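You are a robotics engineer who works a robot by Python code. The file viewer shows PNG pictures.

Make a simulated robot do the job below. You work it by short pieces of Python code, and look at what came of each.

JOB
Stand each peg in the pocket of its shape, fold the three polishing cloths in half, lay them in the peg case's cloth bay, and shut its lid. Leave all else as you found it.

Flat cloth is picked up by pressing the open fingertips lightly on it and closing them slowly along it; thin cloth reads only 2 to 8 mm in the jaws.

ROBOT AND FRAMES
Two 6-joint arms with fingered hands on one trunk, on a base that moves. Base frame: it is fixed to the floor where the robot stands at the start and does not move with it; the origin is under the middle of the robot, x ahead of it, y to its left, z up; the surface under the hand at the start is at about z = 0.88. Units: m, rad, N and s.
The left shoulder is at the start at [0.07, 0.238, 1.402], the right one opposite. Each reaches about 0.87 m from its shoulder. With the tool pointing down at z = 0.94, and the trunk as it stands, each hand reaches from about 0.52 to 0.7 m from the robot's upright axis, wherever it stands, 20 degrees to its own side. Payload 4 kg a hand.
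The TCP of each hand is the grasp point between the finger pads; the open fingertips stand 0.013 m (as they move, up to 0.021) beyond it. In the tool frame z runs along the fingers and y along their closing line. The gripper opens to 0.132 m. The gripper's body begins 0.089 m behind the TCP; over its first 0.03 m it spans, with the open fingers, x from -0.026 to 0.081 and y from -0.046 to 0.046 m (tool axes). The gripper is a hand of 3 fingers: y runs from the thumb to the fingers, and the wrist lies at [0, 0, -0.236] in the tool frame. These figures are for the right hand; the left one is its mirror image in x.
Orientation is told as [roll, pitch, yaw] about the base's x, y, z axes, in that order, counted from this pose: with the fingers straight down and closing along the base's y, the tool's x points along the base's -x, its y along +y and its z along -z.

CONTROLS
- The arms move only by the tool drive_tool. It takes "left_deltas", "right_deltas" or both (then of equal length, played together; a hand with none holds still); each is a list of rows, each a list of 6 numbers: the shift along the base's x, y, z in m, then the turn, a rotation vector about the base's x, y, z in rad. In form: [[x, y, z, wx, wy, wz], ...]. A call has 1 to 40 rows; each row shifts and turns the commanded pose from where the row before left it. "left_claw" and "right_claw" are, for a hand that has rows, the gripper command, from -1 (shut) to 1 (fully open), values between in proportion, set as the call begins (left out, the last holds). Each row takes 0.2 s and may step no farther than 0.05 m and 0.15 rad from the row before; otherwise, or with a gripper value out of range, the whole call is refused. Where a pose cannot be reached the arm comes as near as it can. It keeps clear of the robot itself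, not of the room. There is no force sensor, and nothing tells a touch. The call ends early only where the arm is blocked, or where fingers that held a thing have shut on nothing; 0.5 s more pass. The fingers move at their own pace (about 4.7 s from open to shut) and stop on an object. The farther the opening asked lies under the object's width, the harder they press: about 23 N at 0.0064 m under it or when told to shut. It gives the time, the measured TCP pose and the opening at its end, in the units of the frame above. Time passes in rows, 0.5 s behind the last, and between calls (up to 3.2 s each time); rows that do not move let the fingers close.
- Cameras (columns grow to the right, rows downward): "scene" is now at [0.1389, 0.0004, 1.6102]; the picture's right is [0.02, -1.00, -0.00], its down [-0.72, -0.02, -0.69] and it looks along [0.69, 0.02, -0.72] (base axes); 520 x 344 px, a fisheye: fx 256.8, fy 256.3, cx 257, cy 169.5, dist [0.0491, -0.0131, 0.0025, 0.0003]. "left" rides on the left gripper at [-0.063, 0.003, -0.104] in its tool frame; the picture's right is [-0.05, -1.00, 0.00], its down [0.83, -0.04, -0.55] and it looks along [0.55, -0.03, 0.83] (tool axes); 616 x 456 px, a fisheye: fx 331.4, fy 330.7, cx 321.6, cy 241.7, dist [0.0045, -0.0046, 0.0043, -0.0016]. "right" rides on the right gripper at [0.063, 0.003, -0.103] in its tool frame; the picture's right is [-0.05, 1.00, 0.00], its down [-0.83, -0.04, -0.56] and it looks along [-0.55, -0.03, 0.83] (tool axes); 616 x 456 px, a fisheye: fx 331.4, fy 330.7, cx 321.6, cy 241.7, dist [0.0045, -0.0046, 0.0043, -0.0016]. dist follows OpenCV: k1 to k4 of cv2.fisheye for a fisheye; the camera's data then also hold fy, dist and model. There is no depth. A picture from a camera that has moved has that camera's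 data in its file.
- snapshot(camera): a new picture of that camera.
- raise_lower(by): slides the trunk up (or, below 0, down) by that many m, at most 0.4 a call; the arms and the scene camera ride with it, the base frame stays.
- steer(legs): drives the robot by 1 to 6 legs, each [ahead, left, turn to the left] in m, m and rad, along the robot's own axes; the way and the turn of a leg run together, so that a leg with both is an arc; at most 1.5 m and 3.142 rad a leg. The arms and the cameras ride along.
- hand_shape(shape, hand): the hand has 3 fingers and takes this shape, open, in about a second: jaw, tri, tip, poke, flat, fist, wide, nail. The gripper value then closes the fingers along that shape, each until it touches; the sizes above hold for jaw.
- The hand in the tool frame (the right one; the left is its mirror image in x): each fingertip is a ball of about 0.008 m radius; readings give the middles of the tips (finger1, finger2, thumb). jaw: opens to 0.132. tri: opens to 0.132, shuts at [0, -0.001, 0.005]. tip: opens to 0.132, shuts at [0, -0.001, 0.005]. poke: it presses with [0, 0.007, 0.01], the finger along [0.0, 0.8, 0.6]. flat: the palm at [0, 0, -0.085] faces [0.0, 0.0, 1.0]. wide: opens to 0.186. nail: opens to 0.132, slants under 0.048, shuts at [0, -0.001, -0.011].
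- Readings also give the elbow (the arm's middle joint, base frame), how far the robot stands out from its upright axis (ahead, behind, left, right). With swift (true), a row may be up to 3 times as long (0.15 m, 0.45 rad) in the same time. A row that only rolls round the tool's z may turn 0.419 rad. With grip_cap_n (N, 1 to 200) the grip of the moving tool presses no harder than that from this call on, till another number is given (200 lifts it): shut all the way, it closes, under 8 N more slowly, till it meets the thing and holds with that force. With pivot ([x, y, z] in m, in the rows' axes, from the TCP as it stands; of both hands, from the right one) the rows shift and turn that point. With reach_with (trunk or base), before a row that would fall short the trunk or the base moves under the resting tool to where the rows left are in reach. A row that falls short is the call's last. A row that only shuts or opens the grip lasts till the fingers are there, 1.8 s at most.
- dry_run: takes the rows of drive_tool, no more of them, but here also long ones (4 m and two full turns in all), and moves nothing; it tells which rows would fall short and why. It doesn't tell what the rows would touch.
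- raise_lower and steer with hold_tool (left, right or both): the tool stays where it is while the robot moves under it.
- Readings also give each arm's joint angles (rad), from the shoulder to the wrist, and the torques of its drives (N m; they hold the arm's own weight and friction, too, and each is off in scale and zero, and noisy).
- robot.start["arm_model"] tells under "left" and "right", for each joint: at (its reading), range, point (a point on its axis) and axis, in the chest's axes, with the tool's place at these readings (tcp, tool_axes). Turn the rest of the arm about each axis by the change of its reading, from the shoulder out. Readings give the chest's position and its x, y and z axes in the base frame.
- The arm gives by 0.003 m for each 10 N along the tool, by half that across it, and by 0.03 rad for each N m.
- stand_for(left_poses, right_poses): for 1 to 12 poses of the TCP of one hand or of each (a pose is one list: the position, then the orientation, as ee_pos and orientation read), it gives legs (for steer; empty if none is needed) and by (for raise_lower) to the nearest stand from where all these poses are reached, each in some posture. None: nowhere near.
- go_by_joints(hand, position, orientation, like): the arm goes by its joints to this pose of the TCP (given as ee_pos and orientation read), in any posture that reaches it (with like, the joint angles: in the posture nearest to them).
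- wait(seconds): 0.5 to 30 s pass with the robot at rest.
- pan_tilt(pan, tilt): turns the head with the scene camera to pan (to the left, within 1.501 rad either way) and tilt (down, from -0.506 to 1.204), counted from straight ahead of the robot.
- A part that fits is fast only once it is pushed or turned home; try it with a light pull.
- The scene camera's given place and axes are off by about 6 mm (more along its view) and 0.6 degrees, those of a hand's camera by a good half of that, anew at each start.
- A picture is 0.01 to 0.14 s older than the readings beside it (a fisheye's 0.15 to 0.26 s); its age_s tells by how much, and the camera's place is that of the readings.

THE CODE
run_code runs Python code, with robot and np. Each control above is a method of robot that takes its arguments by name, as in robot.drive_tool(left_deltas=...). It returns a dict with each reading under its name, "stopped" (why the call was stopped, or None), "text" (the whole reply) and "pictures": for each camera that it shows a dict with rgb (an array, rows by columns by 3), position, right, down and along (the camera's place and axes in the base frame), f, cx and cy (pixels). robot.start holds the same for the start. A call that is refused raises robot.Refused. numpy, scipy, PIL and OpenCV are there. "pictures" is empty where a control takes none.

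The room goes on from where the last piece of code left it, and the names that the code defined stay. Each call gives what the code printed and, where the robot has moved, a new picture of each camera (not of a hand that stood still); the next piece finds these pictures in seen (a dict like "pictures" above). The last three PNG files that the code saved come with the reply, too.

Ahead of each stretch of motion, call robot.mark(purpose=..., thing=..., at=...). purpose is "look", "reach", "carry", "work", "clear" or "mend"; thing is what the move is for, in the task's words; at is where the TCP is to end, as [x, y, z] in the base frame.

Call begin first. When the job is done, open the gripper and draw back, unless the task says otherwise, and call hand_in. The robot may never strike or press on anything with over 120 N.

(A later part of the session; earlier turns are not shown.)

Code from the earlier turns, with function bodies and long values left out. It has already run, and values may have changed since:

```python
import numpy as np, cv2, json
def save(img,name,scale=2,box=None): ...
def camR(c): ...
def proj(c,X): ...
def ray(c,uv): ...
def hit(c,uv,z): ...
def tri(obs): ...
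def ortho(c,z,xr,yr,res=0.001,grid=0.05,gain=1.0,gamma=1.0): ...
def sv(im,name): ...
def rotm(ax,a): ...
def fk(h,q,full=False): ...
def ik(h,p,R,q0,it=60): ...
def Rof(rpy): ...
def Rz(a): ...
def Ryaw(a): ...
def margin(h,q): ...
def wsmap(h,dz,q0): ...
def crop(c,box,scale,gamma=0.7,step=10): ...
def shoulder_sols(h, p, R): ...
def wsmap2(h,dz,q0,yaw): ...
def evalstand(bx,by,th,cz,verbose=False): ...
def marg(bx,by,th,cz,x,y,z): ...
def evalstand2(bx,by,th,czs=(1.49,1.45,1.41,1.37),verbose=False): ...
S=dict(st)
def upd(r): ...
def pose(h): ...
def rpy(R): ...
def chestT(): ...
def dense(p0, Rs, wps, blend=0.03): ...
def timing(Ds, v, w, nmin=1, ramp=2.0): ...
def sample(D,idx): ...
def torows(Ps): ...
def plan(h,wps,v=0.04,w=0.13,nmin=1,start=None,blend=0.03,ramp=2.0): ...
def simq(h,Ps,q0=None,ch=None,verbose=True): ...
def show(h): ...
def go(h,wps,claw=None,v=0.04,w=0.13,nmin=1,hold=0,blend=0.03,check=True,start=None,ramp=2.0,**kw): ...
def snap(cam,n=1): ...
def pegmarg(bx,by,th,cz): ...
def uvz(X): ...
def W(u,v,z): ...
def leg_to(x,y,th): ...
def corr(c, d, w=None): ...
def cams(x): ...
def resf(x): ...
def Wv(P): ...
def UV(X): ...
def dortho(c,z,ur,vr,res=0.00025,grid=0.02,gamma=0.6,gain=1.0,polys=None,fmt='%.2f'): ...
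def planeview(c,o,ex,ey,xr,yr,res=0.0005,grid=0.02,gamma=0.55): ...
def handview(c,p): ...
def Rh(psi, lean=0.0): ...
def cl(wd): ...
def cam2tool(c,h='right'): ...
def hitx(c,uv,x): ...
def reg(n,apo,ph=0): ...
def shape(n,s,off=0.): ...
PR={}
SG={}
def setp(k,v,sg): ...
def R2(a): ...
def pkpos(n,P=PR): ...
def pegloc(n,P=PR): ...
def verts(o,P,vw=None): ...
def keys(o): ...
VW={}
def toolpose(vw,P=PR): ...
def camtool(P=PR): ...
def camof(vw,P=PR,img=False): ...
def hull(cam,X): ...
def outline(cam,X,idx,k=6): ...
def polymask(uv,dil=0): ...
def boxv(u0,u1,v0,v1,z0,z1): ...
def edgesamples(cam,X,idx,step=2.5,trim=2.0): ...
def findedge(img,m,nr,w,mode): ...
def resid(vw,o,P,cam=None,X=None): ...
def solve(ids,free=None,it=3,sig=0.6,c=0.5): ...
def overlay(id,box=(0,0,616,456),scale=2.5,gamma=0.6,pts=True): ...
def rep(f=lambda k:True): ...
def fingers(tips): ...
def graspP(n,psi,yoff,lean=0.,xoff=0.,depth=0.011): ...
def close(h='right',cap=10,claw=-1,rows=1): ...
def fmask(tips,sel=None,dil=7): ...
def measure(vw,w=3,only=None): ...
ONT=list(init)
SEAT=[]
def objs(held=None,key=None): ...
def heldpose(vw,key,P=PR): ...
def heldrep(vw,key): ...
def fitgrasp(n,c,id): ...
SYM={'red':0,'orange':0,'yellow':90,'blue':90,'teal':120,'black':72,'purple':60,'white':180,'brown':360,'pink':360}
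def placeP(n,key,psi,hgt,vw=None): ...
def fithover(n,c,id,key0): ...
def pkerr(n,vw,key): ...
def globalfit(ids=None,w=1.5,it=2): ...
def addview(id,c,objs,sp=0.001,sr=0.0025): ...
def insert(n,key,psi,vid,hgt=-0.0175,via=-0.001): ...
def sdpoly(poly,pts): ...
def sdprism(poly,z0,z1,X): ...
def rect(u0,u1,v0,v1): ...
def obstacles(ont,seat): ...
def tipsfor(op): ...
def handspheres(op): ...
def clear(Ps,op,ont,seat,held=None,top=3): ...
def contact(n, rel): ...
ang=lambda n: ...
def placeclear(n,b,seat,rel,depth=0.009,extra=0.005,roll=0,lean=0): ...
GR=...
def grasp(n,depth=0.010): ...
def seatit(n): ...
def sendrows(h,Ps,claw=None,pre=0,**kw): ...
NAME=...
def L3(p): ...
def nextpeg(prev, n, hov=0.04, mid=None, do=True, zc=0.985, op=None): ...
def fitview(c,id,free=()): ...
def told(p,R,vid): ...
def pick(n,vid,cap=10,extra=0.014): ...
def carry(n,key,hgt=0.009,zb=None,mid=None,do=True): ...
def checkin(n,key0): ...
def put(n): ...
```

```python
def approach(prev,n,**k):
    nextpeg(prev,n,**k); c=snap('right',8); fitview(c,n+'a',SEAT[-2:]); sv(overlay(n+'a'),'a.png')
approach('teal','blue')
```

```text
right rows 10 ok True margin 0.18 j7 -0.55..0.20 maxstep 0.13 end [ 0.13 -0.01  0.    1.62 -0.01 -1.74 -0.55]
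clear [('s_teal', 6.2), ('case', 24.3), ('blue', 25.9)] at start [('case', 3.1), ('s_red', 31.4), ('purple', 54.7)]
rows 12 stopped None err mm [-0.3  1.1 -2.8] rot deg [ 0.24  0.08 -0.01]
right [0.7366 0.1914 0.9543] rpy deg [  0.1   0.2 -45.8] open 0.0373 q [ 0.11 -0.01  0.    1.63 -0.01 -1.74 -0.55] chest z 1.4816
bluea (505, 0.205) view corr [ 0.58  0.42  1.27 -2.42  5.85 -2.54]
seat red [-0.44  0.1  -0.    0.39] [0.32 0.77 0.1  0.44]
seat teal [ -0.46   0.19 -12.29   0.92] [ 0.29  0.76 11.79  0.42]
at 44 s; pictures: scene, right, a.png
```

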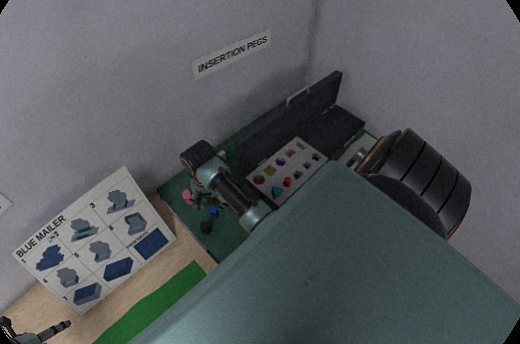

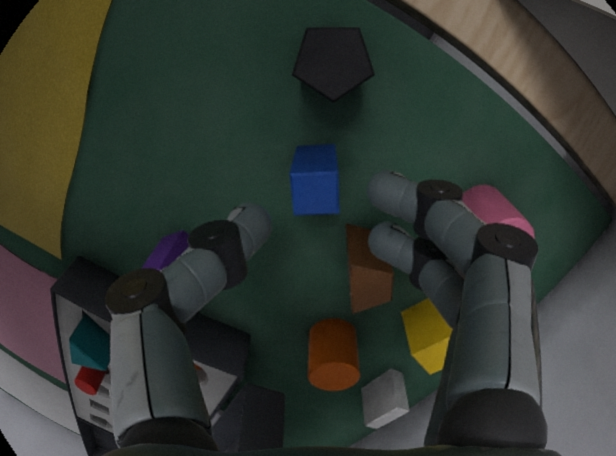

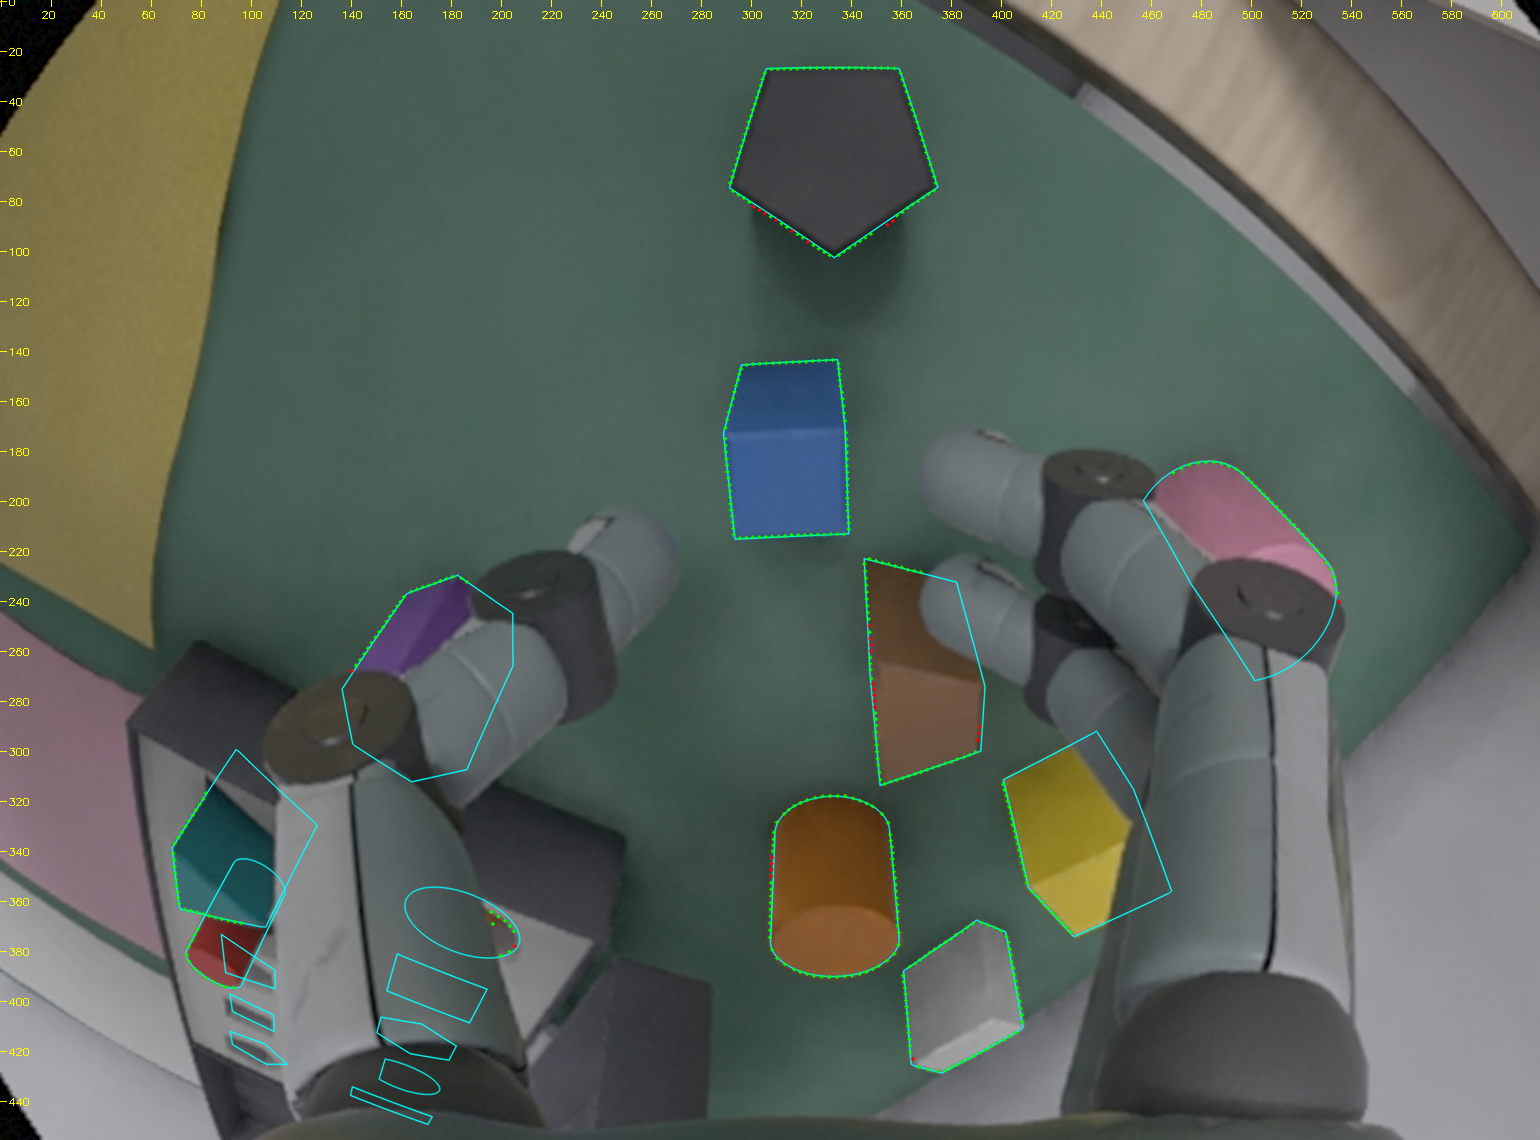

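```python
LAST={}
_go=go
def go(h,wps,claw=None,v=0.04,w=0.13,nmin=1,hold=0,blend=0.03,check=True,start=None,ramp=2.0,**kw):
    LAST[h]=plan(h,wps,v,w,nmin,start,blend,ramp)[-1]
    return _go(h,wps,claw,v,w,nmin,hold,blend,check,start,ramp,**kw)
def nextpeg(prev,n,hov=0.04,mid=None,do=True,zc=0.985,op=None,pre=2):
    p0,Rs=pose('right'); p0=np.r_[p0[:2],LAST['right'][0][2]]; pg,Rg,opn=grasp(n); rel=S['right_opening']+0.010
    op=op or max(rel,opn+0.016)
    ont=[k for k in ONT if k!=prev]; seat=SEAT+[prev]*(prev not in SEAT)
    ph=pg+[0,0,hov]; wps=[(np.r_[p0[:2],zc],Rs,0.012)]+(mid or [])+[(np.r_[ph[:2],max(zc-0.005,ph[2]+0.005)],Rg,0.02),(ph,Rg)]
    Ps=plan('right',wps,v=0.035,start=(p0,Rs)); qs,oks=simq('right',Ps)
    D=dense(p0,Rs,wps)[::6]; c=clear([d for d in D if d[0][2]>p0[2]+0.025 or np.linalg.norm(d[0]-p0)>0.05],op,ont,seat); c0=clear([pose('right')],op,ont,[k for k in seat if k!=prev]); print('clear',c,'at start',c0)
    if not do: return
    assert all(oks) and c[0][1]>1.0
    robot.mark(purpose='reach',thing=NAME[n],at=L3(pg))
    r=sendrows('right',Ps,cl(op),pre=pre)
    if prev not in SEAT: seatit(prev)
    return r
globalfit(it=1)
key=pick('blue','bluea')
```

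```text
global (5584, 0.126)
cam [ 1.25  0.69 -3.04  0.23 -0.56  0.18] [0.57 0.61 0.73 1.16 1.71 1.99]
intr [  0.38 -38.96 151.53] [  0.58 260.24 252.45]
zt [876.35] [0.81]
board [ 701.11 -264.8     8.64  919.89] [0.72 0.71 2.55 0.8 ]
grid [57.25 40.21] [0.14 0.13]
pk [ 0.85  1.43  3.16 18.07] [0.03 0.12 0.11 0.13]
vw [ 0.4  0.2  1.  -2.   4.4 -1.6]
rows 4 stopped None err mm [ 0.3 -0.6  0.4] rot deg [0.17 0.29 0.2 ]
right [0.7367 0.1895 0.9162] rpy deg [  0.2   0.2 -45.8] open 0.0373 q [ 0.11 -0.01  0.    1.51 -0.   -1.62 -0.55] chest z 1.4816
stopped None t 47.1
right [0.7367 0.189  0.9167] rpy deg [  0.2   0.2 -45.8] open 0.0185 q [ 0.11 -0.    0.    1.52  0.   -1.62 -0.55] chest z 1.4816
[[0.012, 0.0162, 0.0052], [-0.0125, 0.0165, 0.0049], [-0.0001, -0.0176, 0.0036]]
before [ 0.91 -0.96 38.94] [-0.35 -0.02 89.78]
(527, 0.149) 99 view corr [ 0.31  0.13 -1.41 -0.5  -4.73 -1.21]
g_blueg in tool [ 1.01 -1.6  38.6 ] [-0.96  0.06 92.67] sd [0.12 0.12 0.27] [0.17 0.25 0.3 ]
  bottom uvz [758.15  39.82 876.69] axis tilt deg (u,v) [0.56 0.27] yaw 35.42
at 47 s; pictures: scene, right, a.png
```

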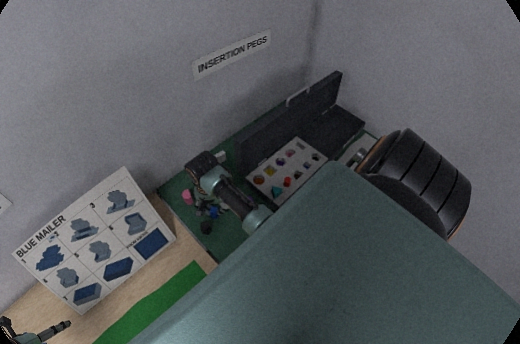

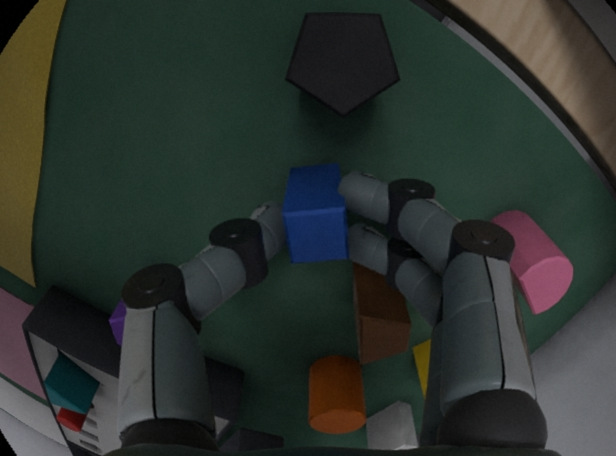

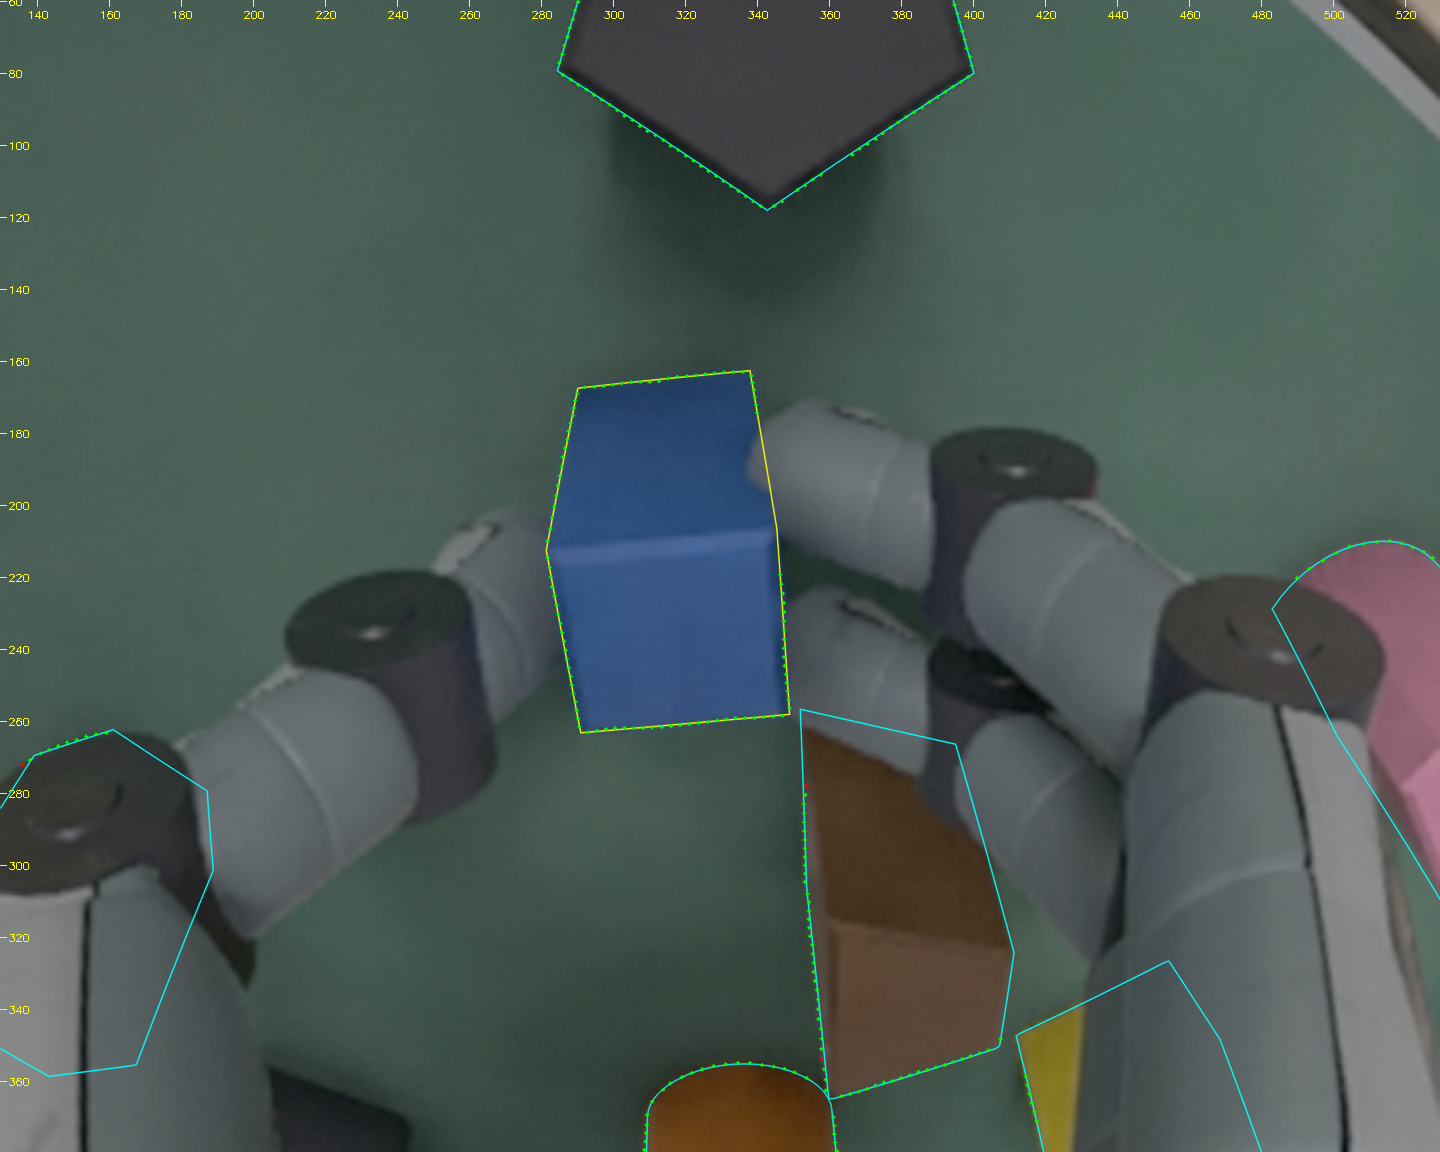

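```python
carry('blue','g_blueg',do=False)
print(S['robot x, y, heading'],UV(np.array(S['chest position'])))
for n in ('blue','black','brown'):
    c_=pkpos(n)
    for z in (0.94,0.97,1.0):
        c,Rc=chestT(); q,ok=ik('right',Rc.T@(W(c_[0],c_[1],z)-c),Rc.T@Rh(-90),np.array([-0.2,0.8,0,1.6,0.8,-1.3,0])); print(n,z,ok,np.round(q,2))
```

```text
right rows 16 ok True margin 0.14 j7 -0.55..-0.03 maxstep 0.12 end [-0.23  1.04  0.    1.36  1.1  -1.23 -0.14]
clear [('case', 5.4), ('s_red', 13.6), ('s_teal', 15.5), ('lidside', 18.6)]
[0.2423, 0.3141, 0.217] [0.30417171 0.26591648 1.4816    ]
blue 0.94 True [-0.15  0.94  0.    1.27  1.   -1.25 -0.24]
blue 0.97 True [-0.22  1.04  0.    1.36  1.09 -1.25 -0.17]
blue 1.0 True [-0.29  1.16  0.    1.44  1.2  -1.23 -0.11]
black 0.94 True [ 0.    0.93  0.    1.    1.02 -1.25 -0.46]
black 0.97 True [-0.08  1.02  0.    1.11  1.1  -1.27 -0.39]
black 1.0 True [-0.15  1.12  0.    1.2   1.2  -1.27 -0.33]
brown 0.94 True [-0.22  0.9   0.    1.46  0.92 -1.29 -0.07]
brown 0.97 True [-0.28  1.01  0.    1.55  1.01 -1.29  0.  ]
brown 1.0 True [-0.34  1.14  0.    1.63  1.12 -1.26  0.08]
at 47 s; pictures: none, as the robot has not moved
```

```python
key=carry('blue','g_blueg')
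globalfit(it=1); pkerr('blue',VW['blueh'],'g_blueh')
```

```text
right rows 16 ok True margin 0.14 j7 -0.55..-0.03 maxstep 0.12 end [-0.23  1.04  0.    1.36  1.1  -1.23 -0.14]
clear [('case', 5.4), ('s_red', 13.6), ('s_teal', 15.5), ('lidside', 18.6)]
rows 16 stopped None err mm [-0.5 -1.  -0.8] rot deg [-0.21 -0.16 -0.13]
right [ 0.7127 -0.187   0.9667] rpy deg [  1.1  -0.3 -80.9] open 0.0185 q [-0.26  1.06  0.    1.39  1.11 -1.21 -0.11] chest z 1.4816
(96, 0.142) (402, 0.162) view corr [ 0.74 -2.27 -0.31  0.54 -1.55  4.41]
g_blueh in tool [ 1.11 -1.6  38.74] [-0.95  0.68 92.91] sd [0.12 0.13 0.27] [0.18 0.26 0.31]
  bottom uvz [ 661.17 -325.62  927.62] axis tilt deg (u,v) [-0.25 -0.4 ] yaw 0.86
  off pocket mm [-0.22 -3.28  7.74] yaw err 0.37 tilt [-0.25 -0.4 ]
global (6501, 0.128)
cam [ 1.57  0.69 -2.6  -0.12 -0.49  0.58] [0.47 0.47 0.51 1.07 1.54 1.72]
intr [  0.4  -44.27 142.82] [  0.53 255.34 242.32]
zt [876.55] [0.55]
board [ 701.23 -264.04    8.09  920.03] [0.58 0.57 2.19 0.55]
grid [57.14 40.14] [0.13 0.12]
pk [ 0.83  1.43  3.15 18.02] [0.03 0.11 0.11 0.12]
  off pocket mm [-0.22 -3.32  7.71] yaw err 0.32 tilt [-0.19 -0.49]
at 51 s; pictures: scene, right, a.png
```

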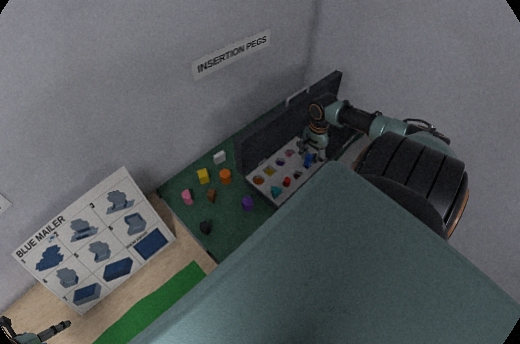

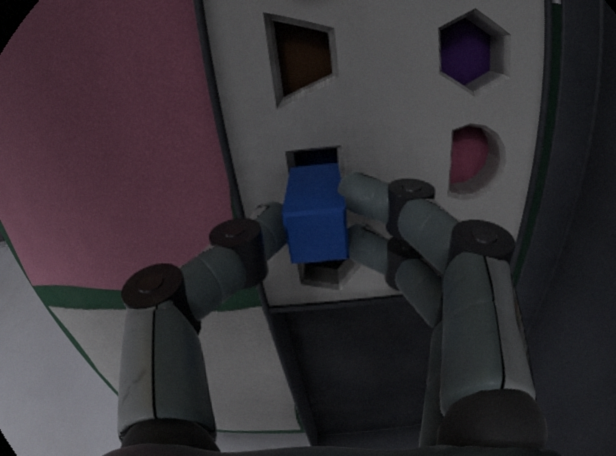

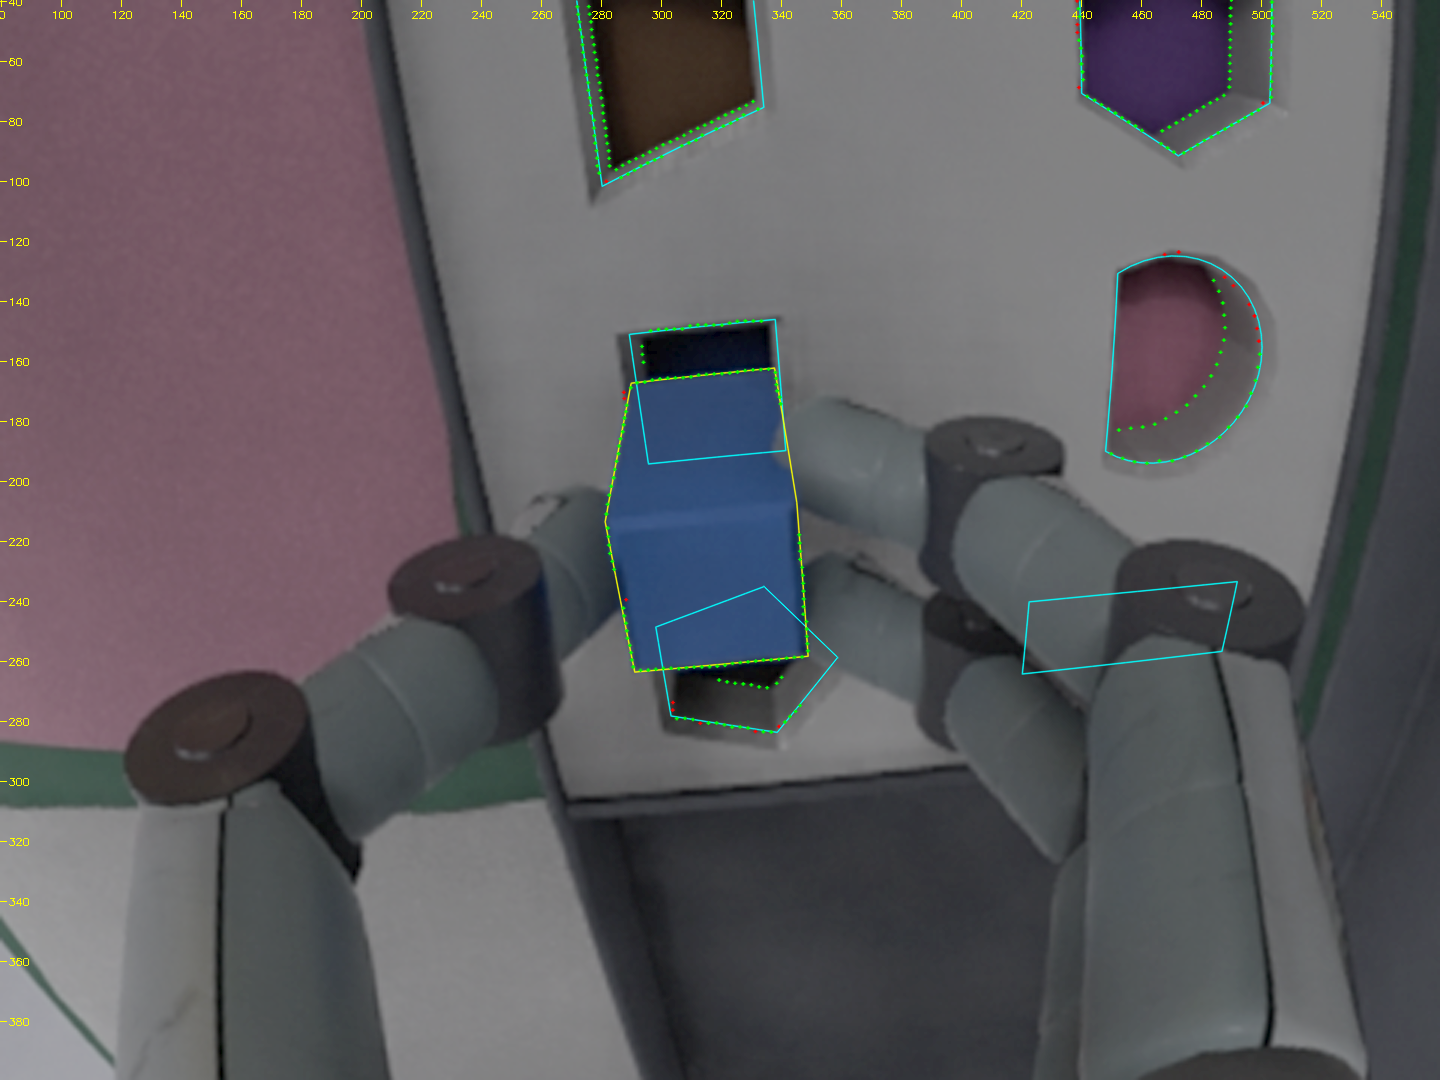

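```python
def put(n,hgt=-0.0172):
    key='g_'+n+'h'; psi=GR[n]['place']; vid=n+'h'
    p1,R=placeP(n,key,psi,0.003,vid); p2,_=placeP(n,key,psi,hgt,vid)
    go('right',[(p1,R,0.001),(p2,R)],v=0.007,nmin=6,ramp=1.5); checkin(n,key)
put('blue')
```

```text
rows 6 stopped None err mm [0.2 0.3 0.4] rot deg [ 0.06  0.24 -0.08]
right [ 0.7125 -0.1831  0.9422] rpy deg [  0.7  -0.7 -81.3] open 0.0185 q [-0.2   0.96  0.    1.32  1.01 -1.23 -0.14] chest z 1.4816
in-hand shift mm [-1.8 -1.1  4. ] deg [-0.5  1.7  0.3]
  off pocket mm [ -1.35  -0.71 -19.88] yaw err 0.15 tilt [ 0.55 -1.69]
at 53 s; pictures: scene, right, a.png
```

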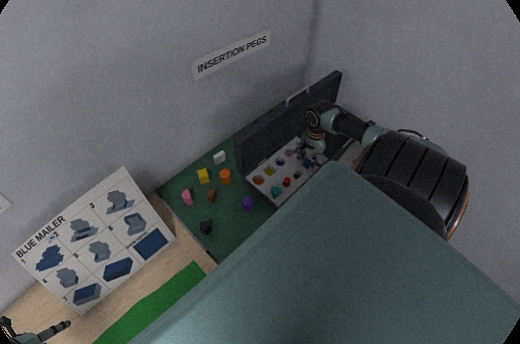

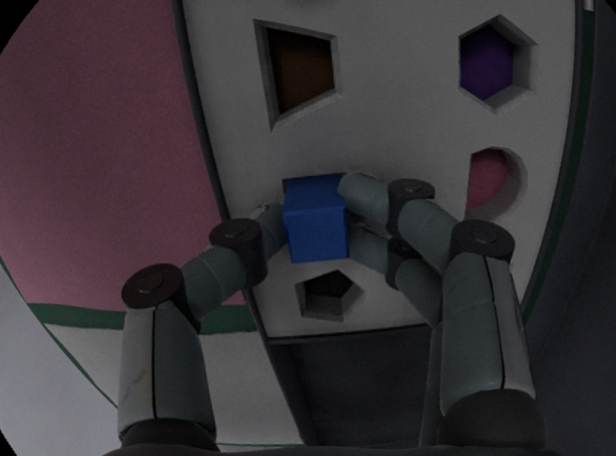

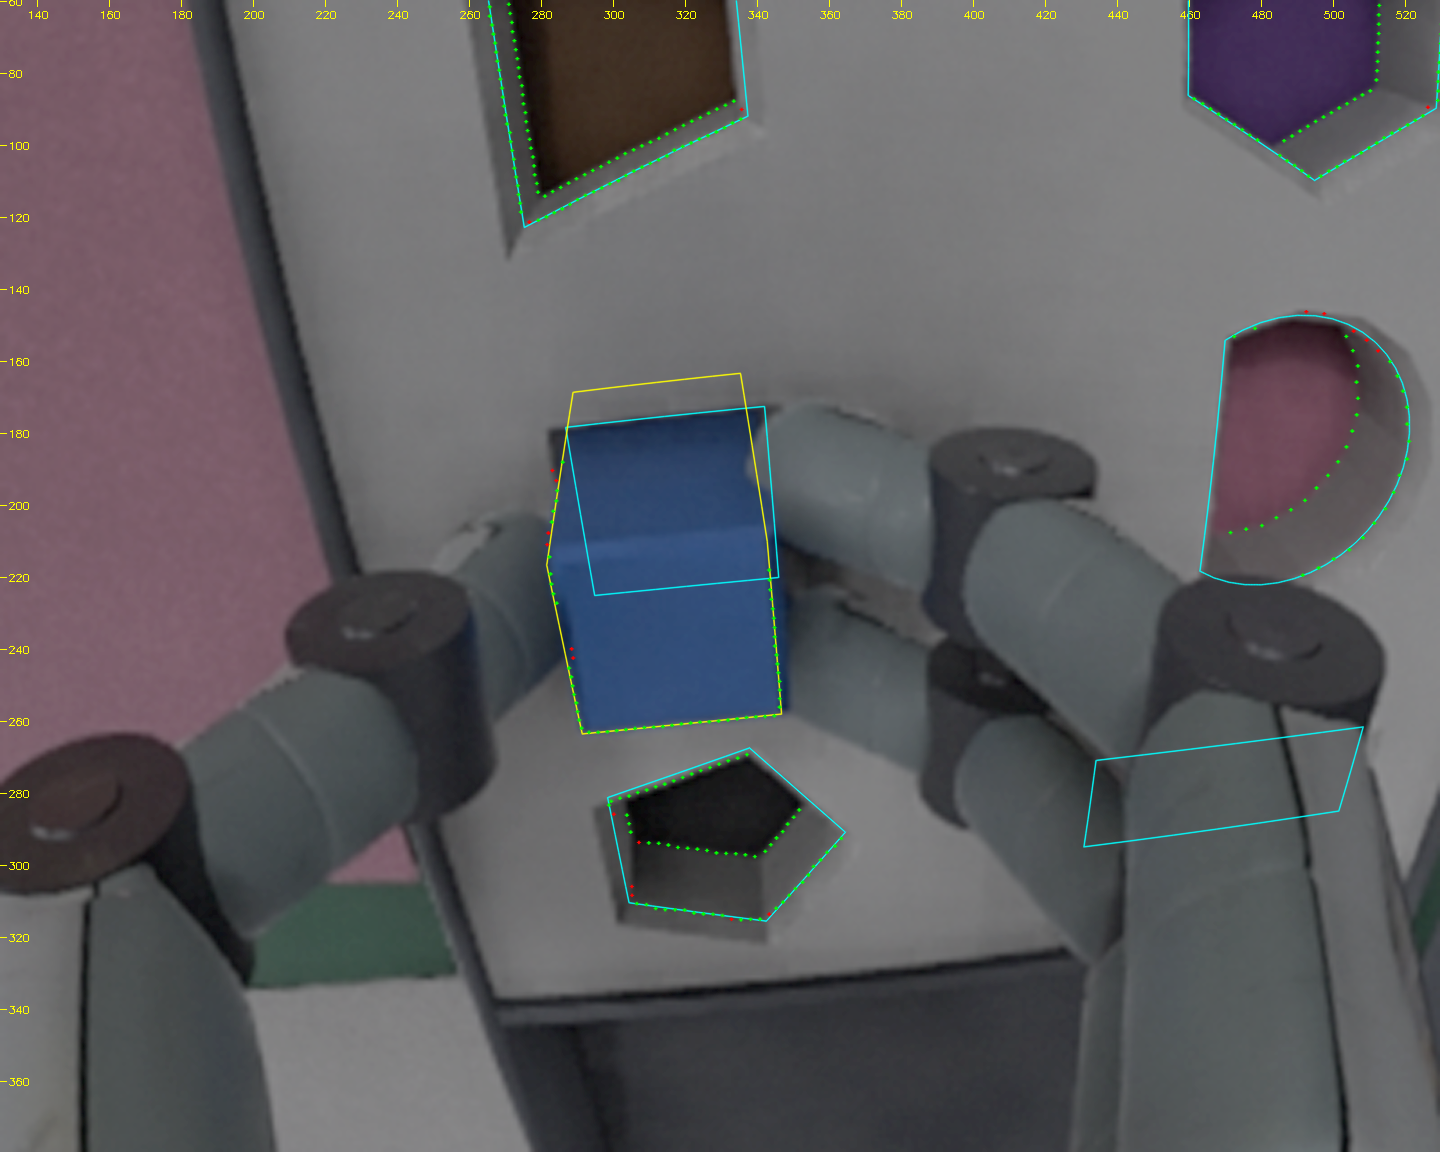

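```python
approach('blue','brown',mid=[(W(0.72,-0.10,0.985),Rh(-68),0.06)])
```

```text
right rows 14 ok True margin 0.22 j7 -0.60..-0.04 maxstep 0.12 end [ 0.31  0.08  0.    1.38  0.07 -1.69 -0.6 ]
clear [('lidside', 13.1), ('s_blue', 14.3), ('lidtop', 23.7)] at start [('case', 5.5), ('lidtop', 84.9), ('s_red', 86.6)]
rows 16 stopped None err mm [-0.2  1.   0.5] rot deg [-0.08 -0.33 -0.1 ]
right [0.7995 0.1677 0.9576] rpy deg [  0.2  -0.3 -44.3] open 0.0393 q [ 0.29  0.08  0.    1.41  0.07 -1.69 -0.59] chest z 1.4816
browna (544, 0.172) view corr [ 0.24  0.28 -0.58  1.37 -2.75 -1.54]
seat teal [ -0.6   -0.22 -30.19   0.83] [ 0.38  0.61 18.5   0.39]
seat blue [ -0.29   0.04 -24.53   0.97] [ 0.32  0.76 22.33  0.42]
at 58 s; pictures: scene, right, a.png
```

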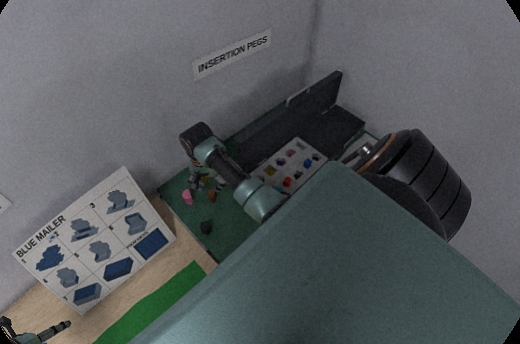

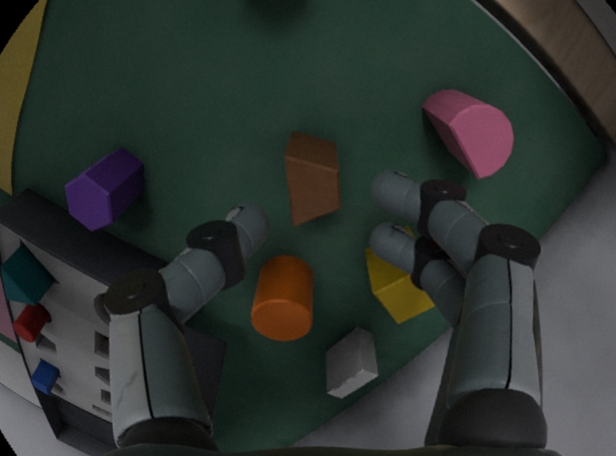

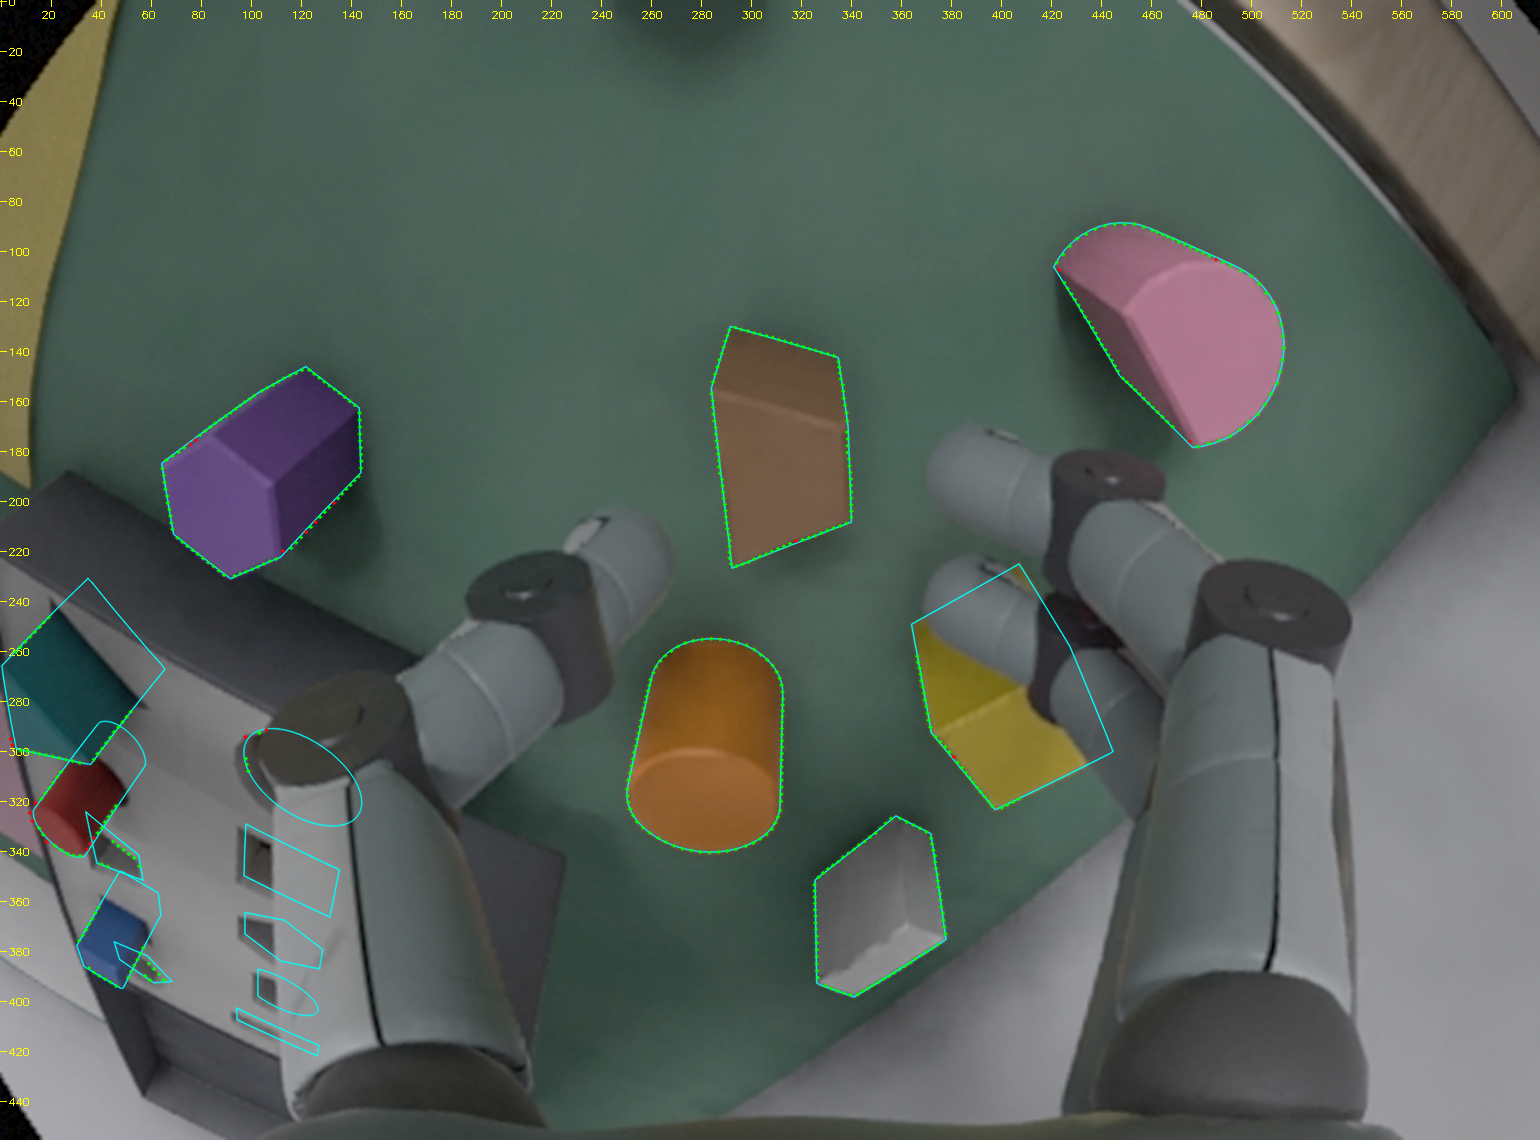

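```python
key=pick('brown','browna')
g=PR[key]; assert np.abs(g[:2]).max()<0.005 and np.abs(g[3:5]).max()<0.07 and S['right_opening']>0.012
sv(overlay('browng',(130,60,530,380),3),'b.png')
key=carry('brown',key,mid=[(W(0.715,-0.10,0.9595+g[2]),Rh(-75),0.06)])
globalfit(it=1); pkerr('brown',VW['brownh'],key)
```

```text
vw [ 0.2  0.3 -0.6  1.4 -2.7 -1.5]
rows 4 stopped None err mm [ 0.5 -0.3  0.1] rot deg [ 0.2   0.13 -0.19]
right [0.7999 0.1661 0.9177] rpy deg [ -0.1   0.3 -44.3] open 0.0393 q [ 0.3   0.08  0.    1.26  0.08 -1.57 -0.6 ] chest z 1.4816
stopped None t 60.5
right [0.8001 0.1658 0.918 ] rpy deg [  0.    0.3 -44.4] open 0.0198 q [ 0.3   0.08  0.    1.27  0.08 -1.57 -0.6 ] chest z 1.4815
[[0.0122, 0.0172, 0.0054], [-0.0122, 0.016, 0.0047], [0.0005, -0.018, 0.0042]]
before [ 1.12 -0.68 41.01] [-0.2  -0.13 90.17]
(630, 0.166) 114 view corr [-0.13 -0.54 -0.44  0.59 -4.41  0.71]
g_browng in tool [ 1.09 -0.48 40.62] [-0.83 -0.55 93.99] sd [0.1  0.12 0.24] [0.17 0.27 0.19]
  bottom uvz [815.91   4.64 876.94] axis tilt deg (u,v) [0.29 0.71] yaw 38.22
right rows 14 ok True margin 0.17 j7 -0.60..0.14 maxstep 0.14 end [-0.29  1.02  0.    1.56  1.04 -1.25  0.06]
clear [('case', 5.5), ('s_red', 12.0), ('s_teal', 12.0), ('lidside', 17.5)]
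rows 14 stopped None err mm [-0.4 -0.5 -0.2] rot deg [-0.06  0.14  0.3 ]
right [ 0.7001 -0.1305  0.9694] rpy deg [  0.7   0.5 -81.8] open 0.0198 q [-0.31  1.04  0.    1.57  1.04 -1.25  0.07] chest z 1.4816
(112, 0.117) (461, 0.19) view corr [-0.02 -0.82 -0.48 -1.1   1.97  1.71]
g_brownh in tool [ 1.6  -0.14 40.59] [-1.05  0.04 95.5 ] sd [0.1  0.14 0.25] [0.19 0.29 0.19]
  bottom uvz [ 660.67 -265.21  928.34] axis tilt deg (u,v) [ 0.45 -0.54] yaw 2.38
  off pocket mm [-0.51 -0.77  8.31] yaw err 1.91 tilt [ 0.45 -0.54]
global (8142, 0.131)
cam [ 1.47  0.67 -2.46 -0.95  0.06  0.82] [0.42 0.4  0.43 0.96 1.4  1.55]
intr [  0.25 -90.43 307.1 ] [  0.47 243.39 227.47]
zt [876.67] [0.44]
board [ 701.25 -263.81    7.66  920.16] [0.51 0.5  1.98 0.45]
grid [57.06 40.06] [0.12 0.12]
pk [ 0.82  1.4   3.18 18.03] [0.02 0.1  0.1  0.11]
  off pocket mm [-0.54 -0.85  8.05] yaw err 1.92 tilt [ 0.37 -0.43]
at 64 s; pictures: scene, right, b.png, a.png
```

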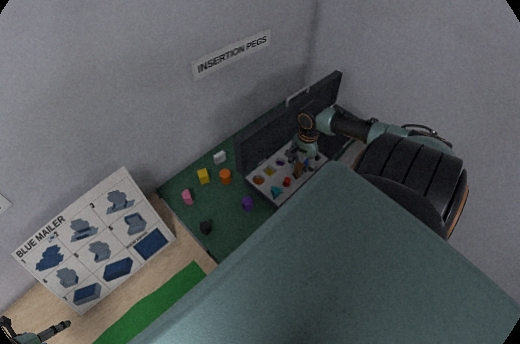

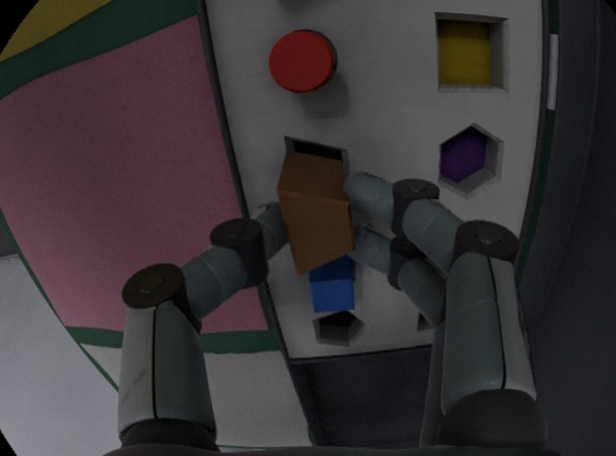

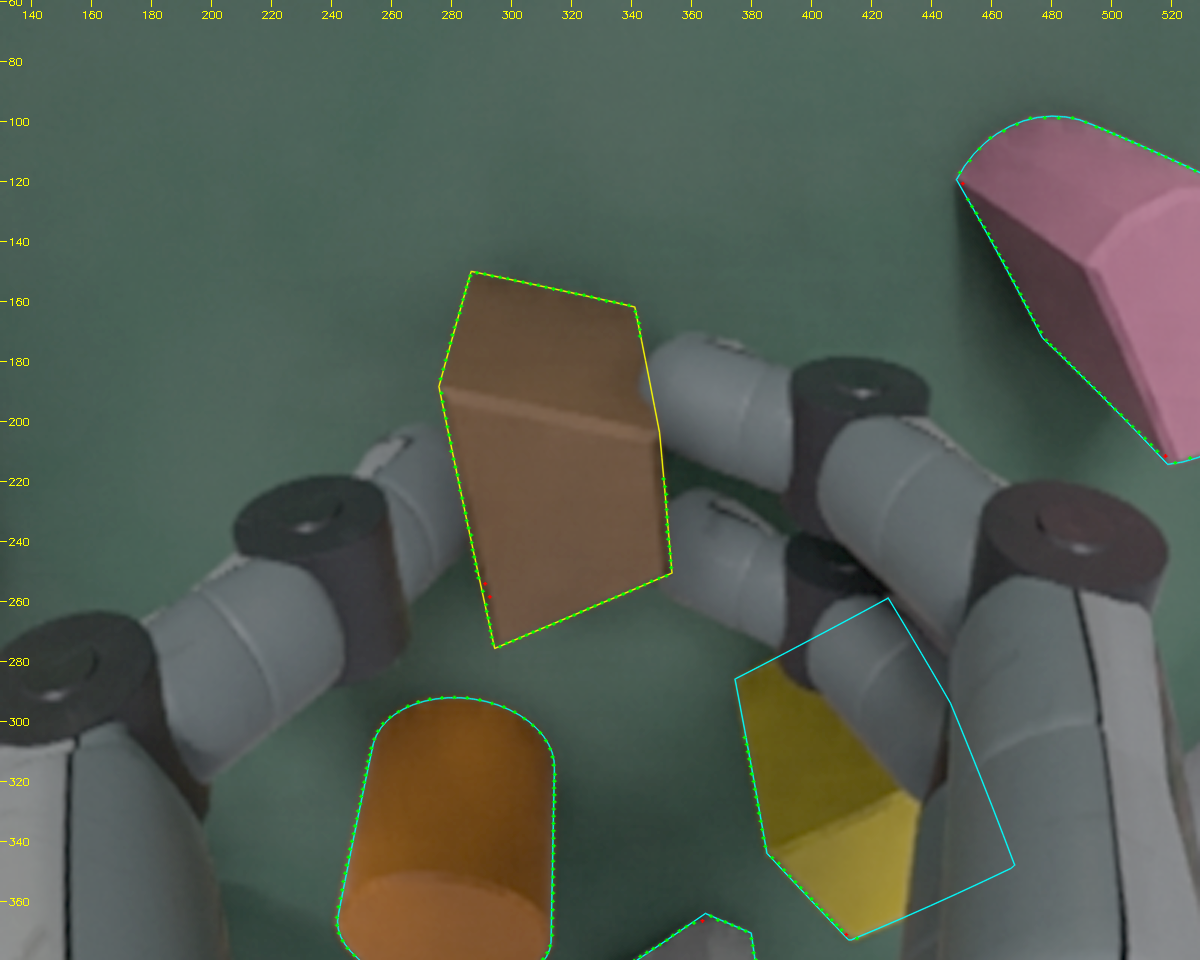

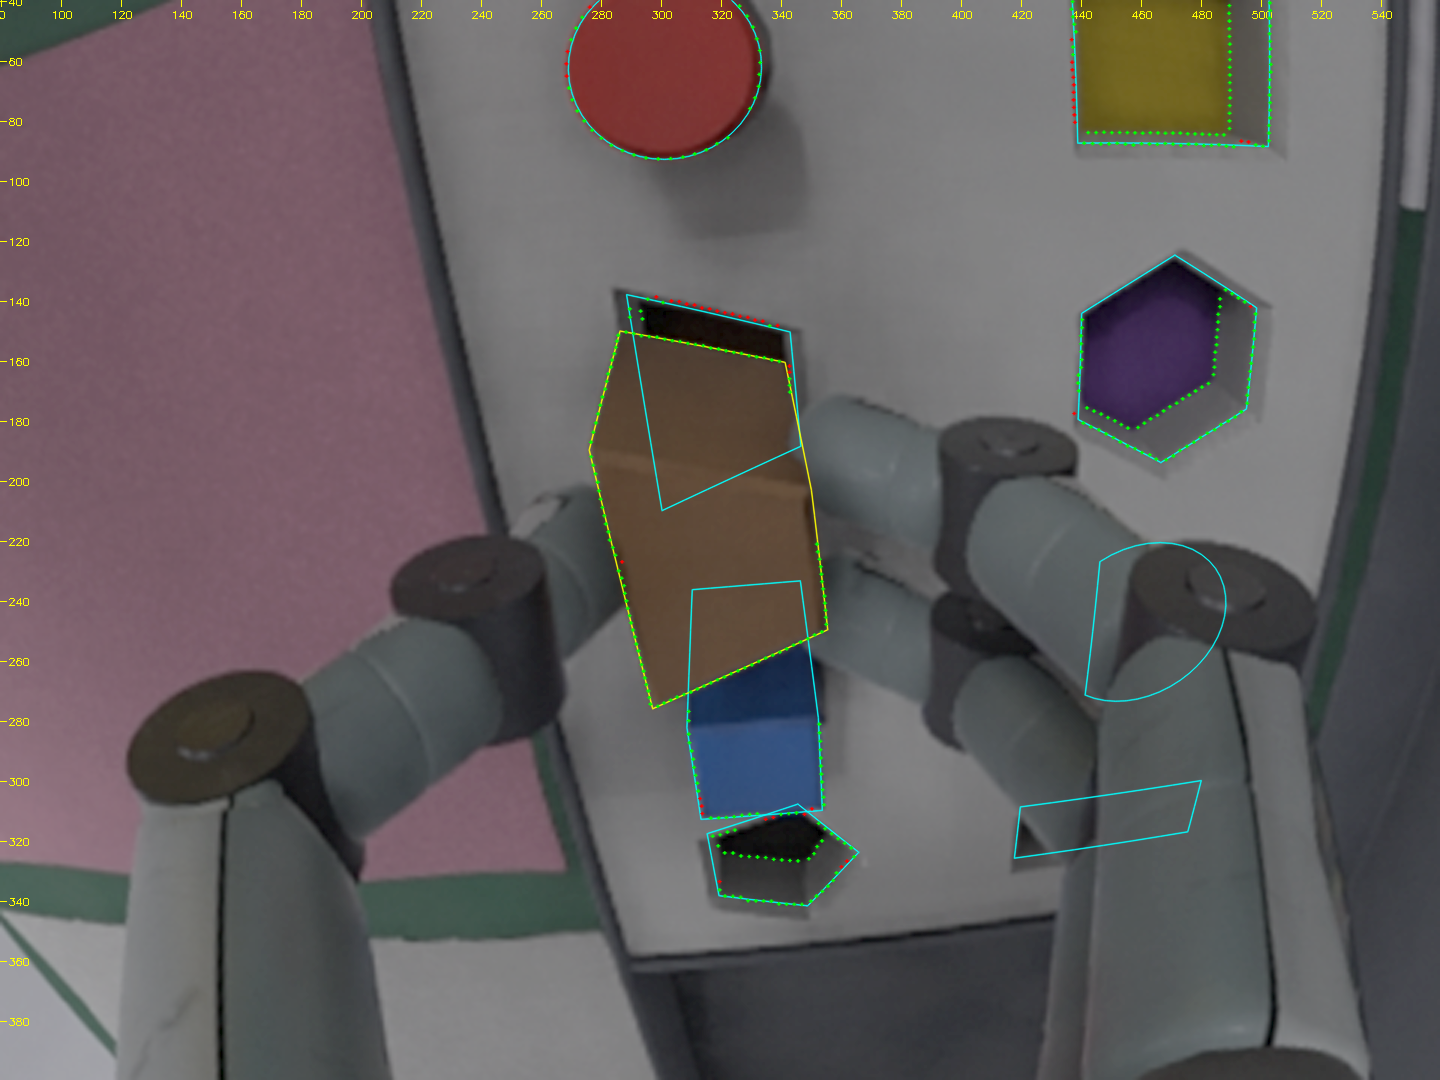

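```python
put('brown')
```

```text
rows 6 stopped None err mm [-0.1  0.2 -0.4] rot deg [-0.02  0.28  0.03]
right [ 0.7    -0.1291  0.9438] rpy deg [  0.8   0.1 -83.7] open 0.0191 q [-0.26  0.94  0.    1.51  0.95 -1.25  0.06] chest z 1.4816
in-hand shift mm [ 0.4 -0.7  0.1] deg [-0.7  0.4 -0.2]
  off pocket mm [ -1.04   1.38 -16.8 ] yaw err -0.15 tilt [ 0.8  -0.58]
at 66 s; pictures: scene, right, a.png
```

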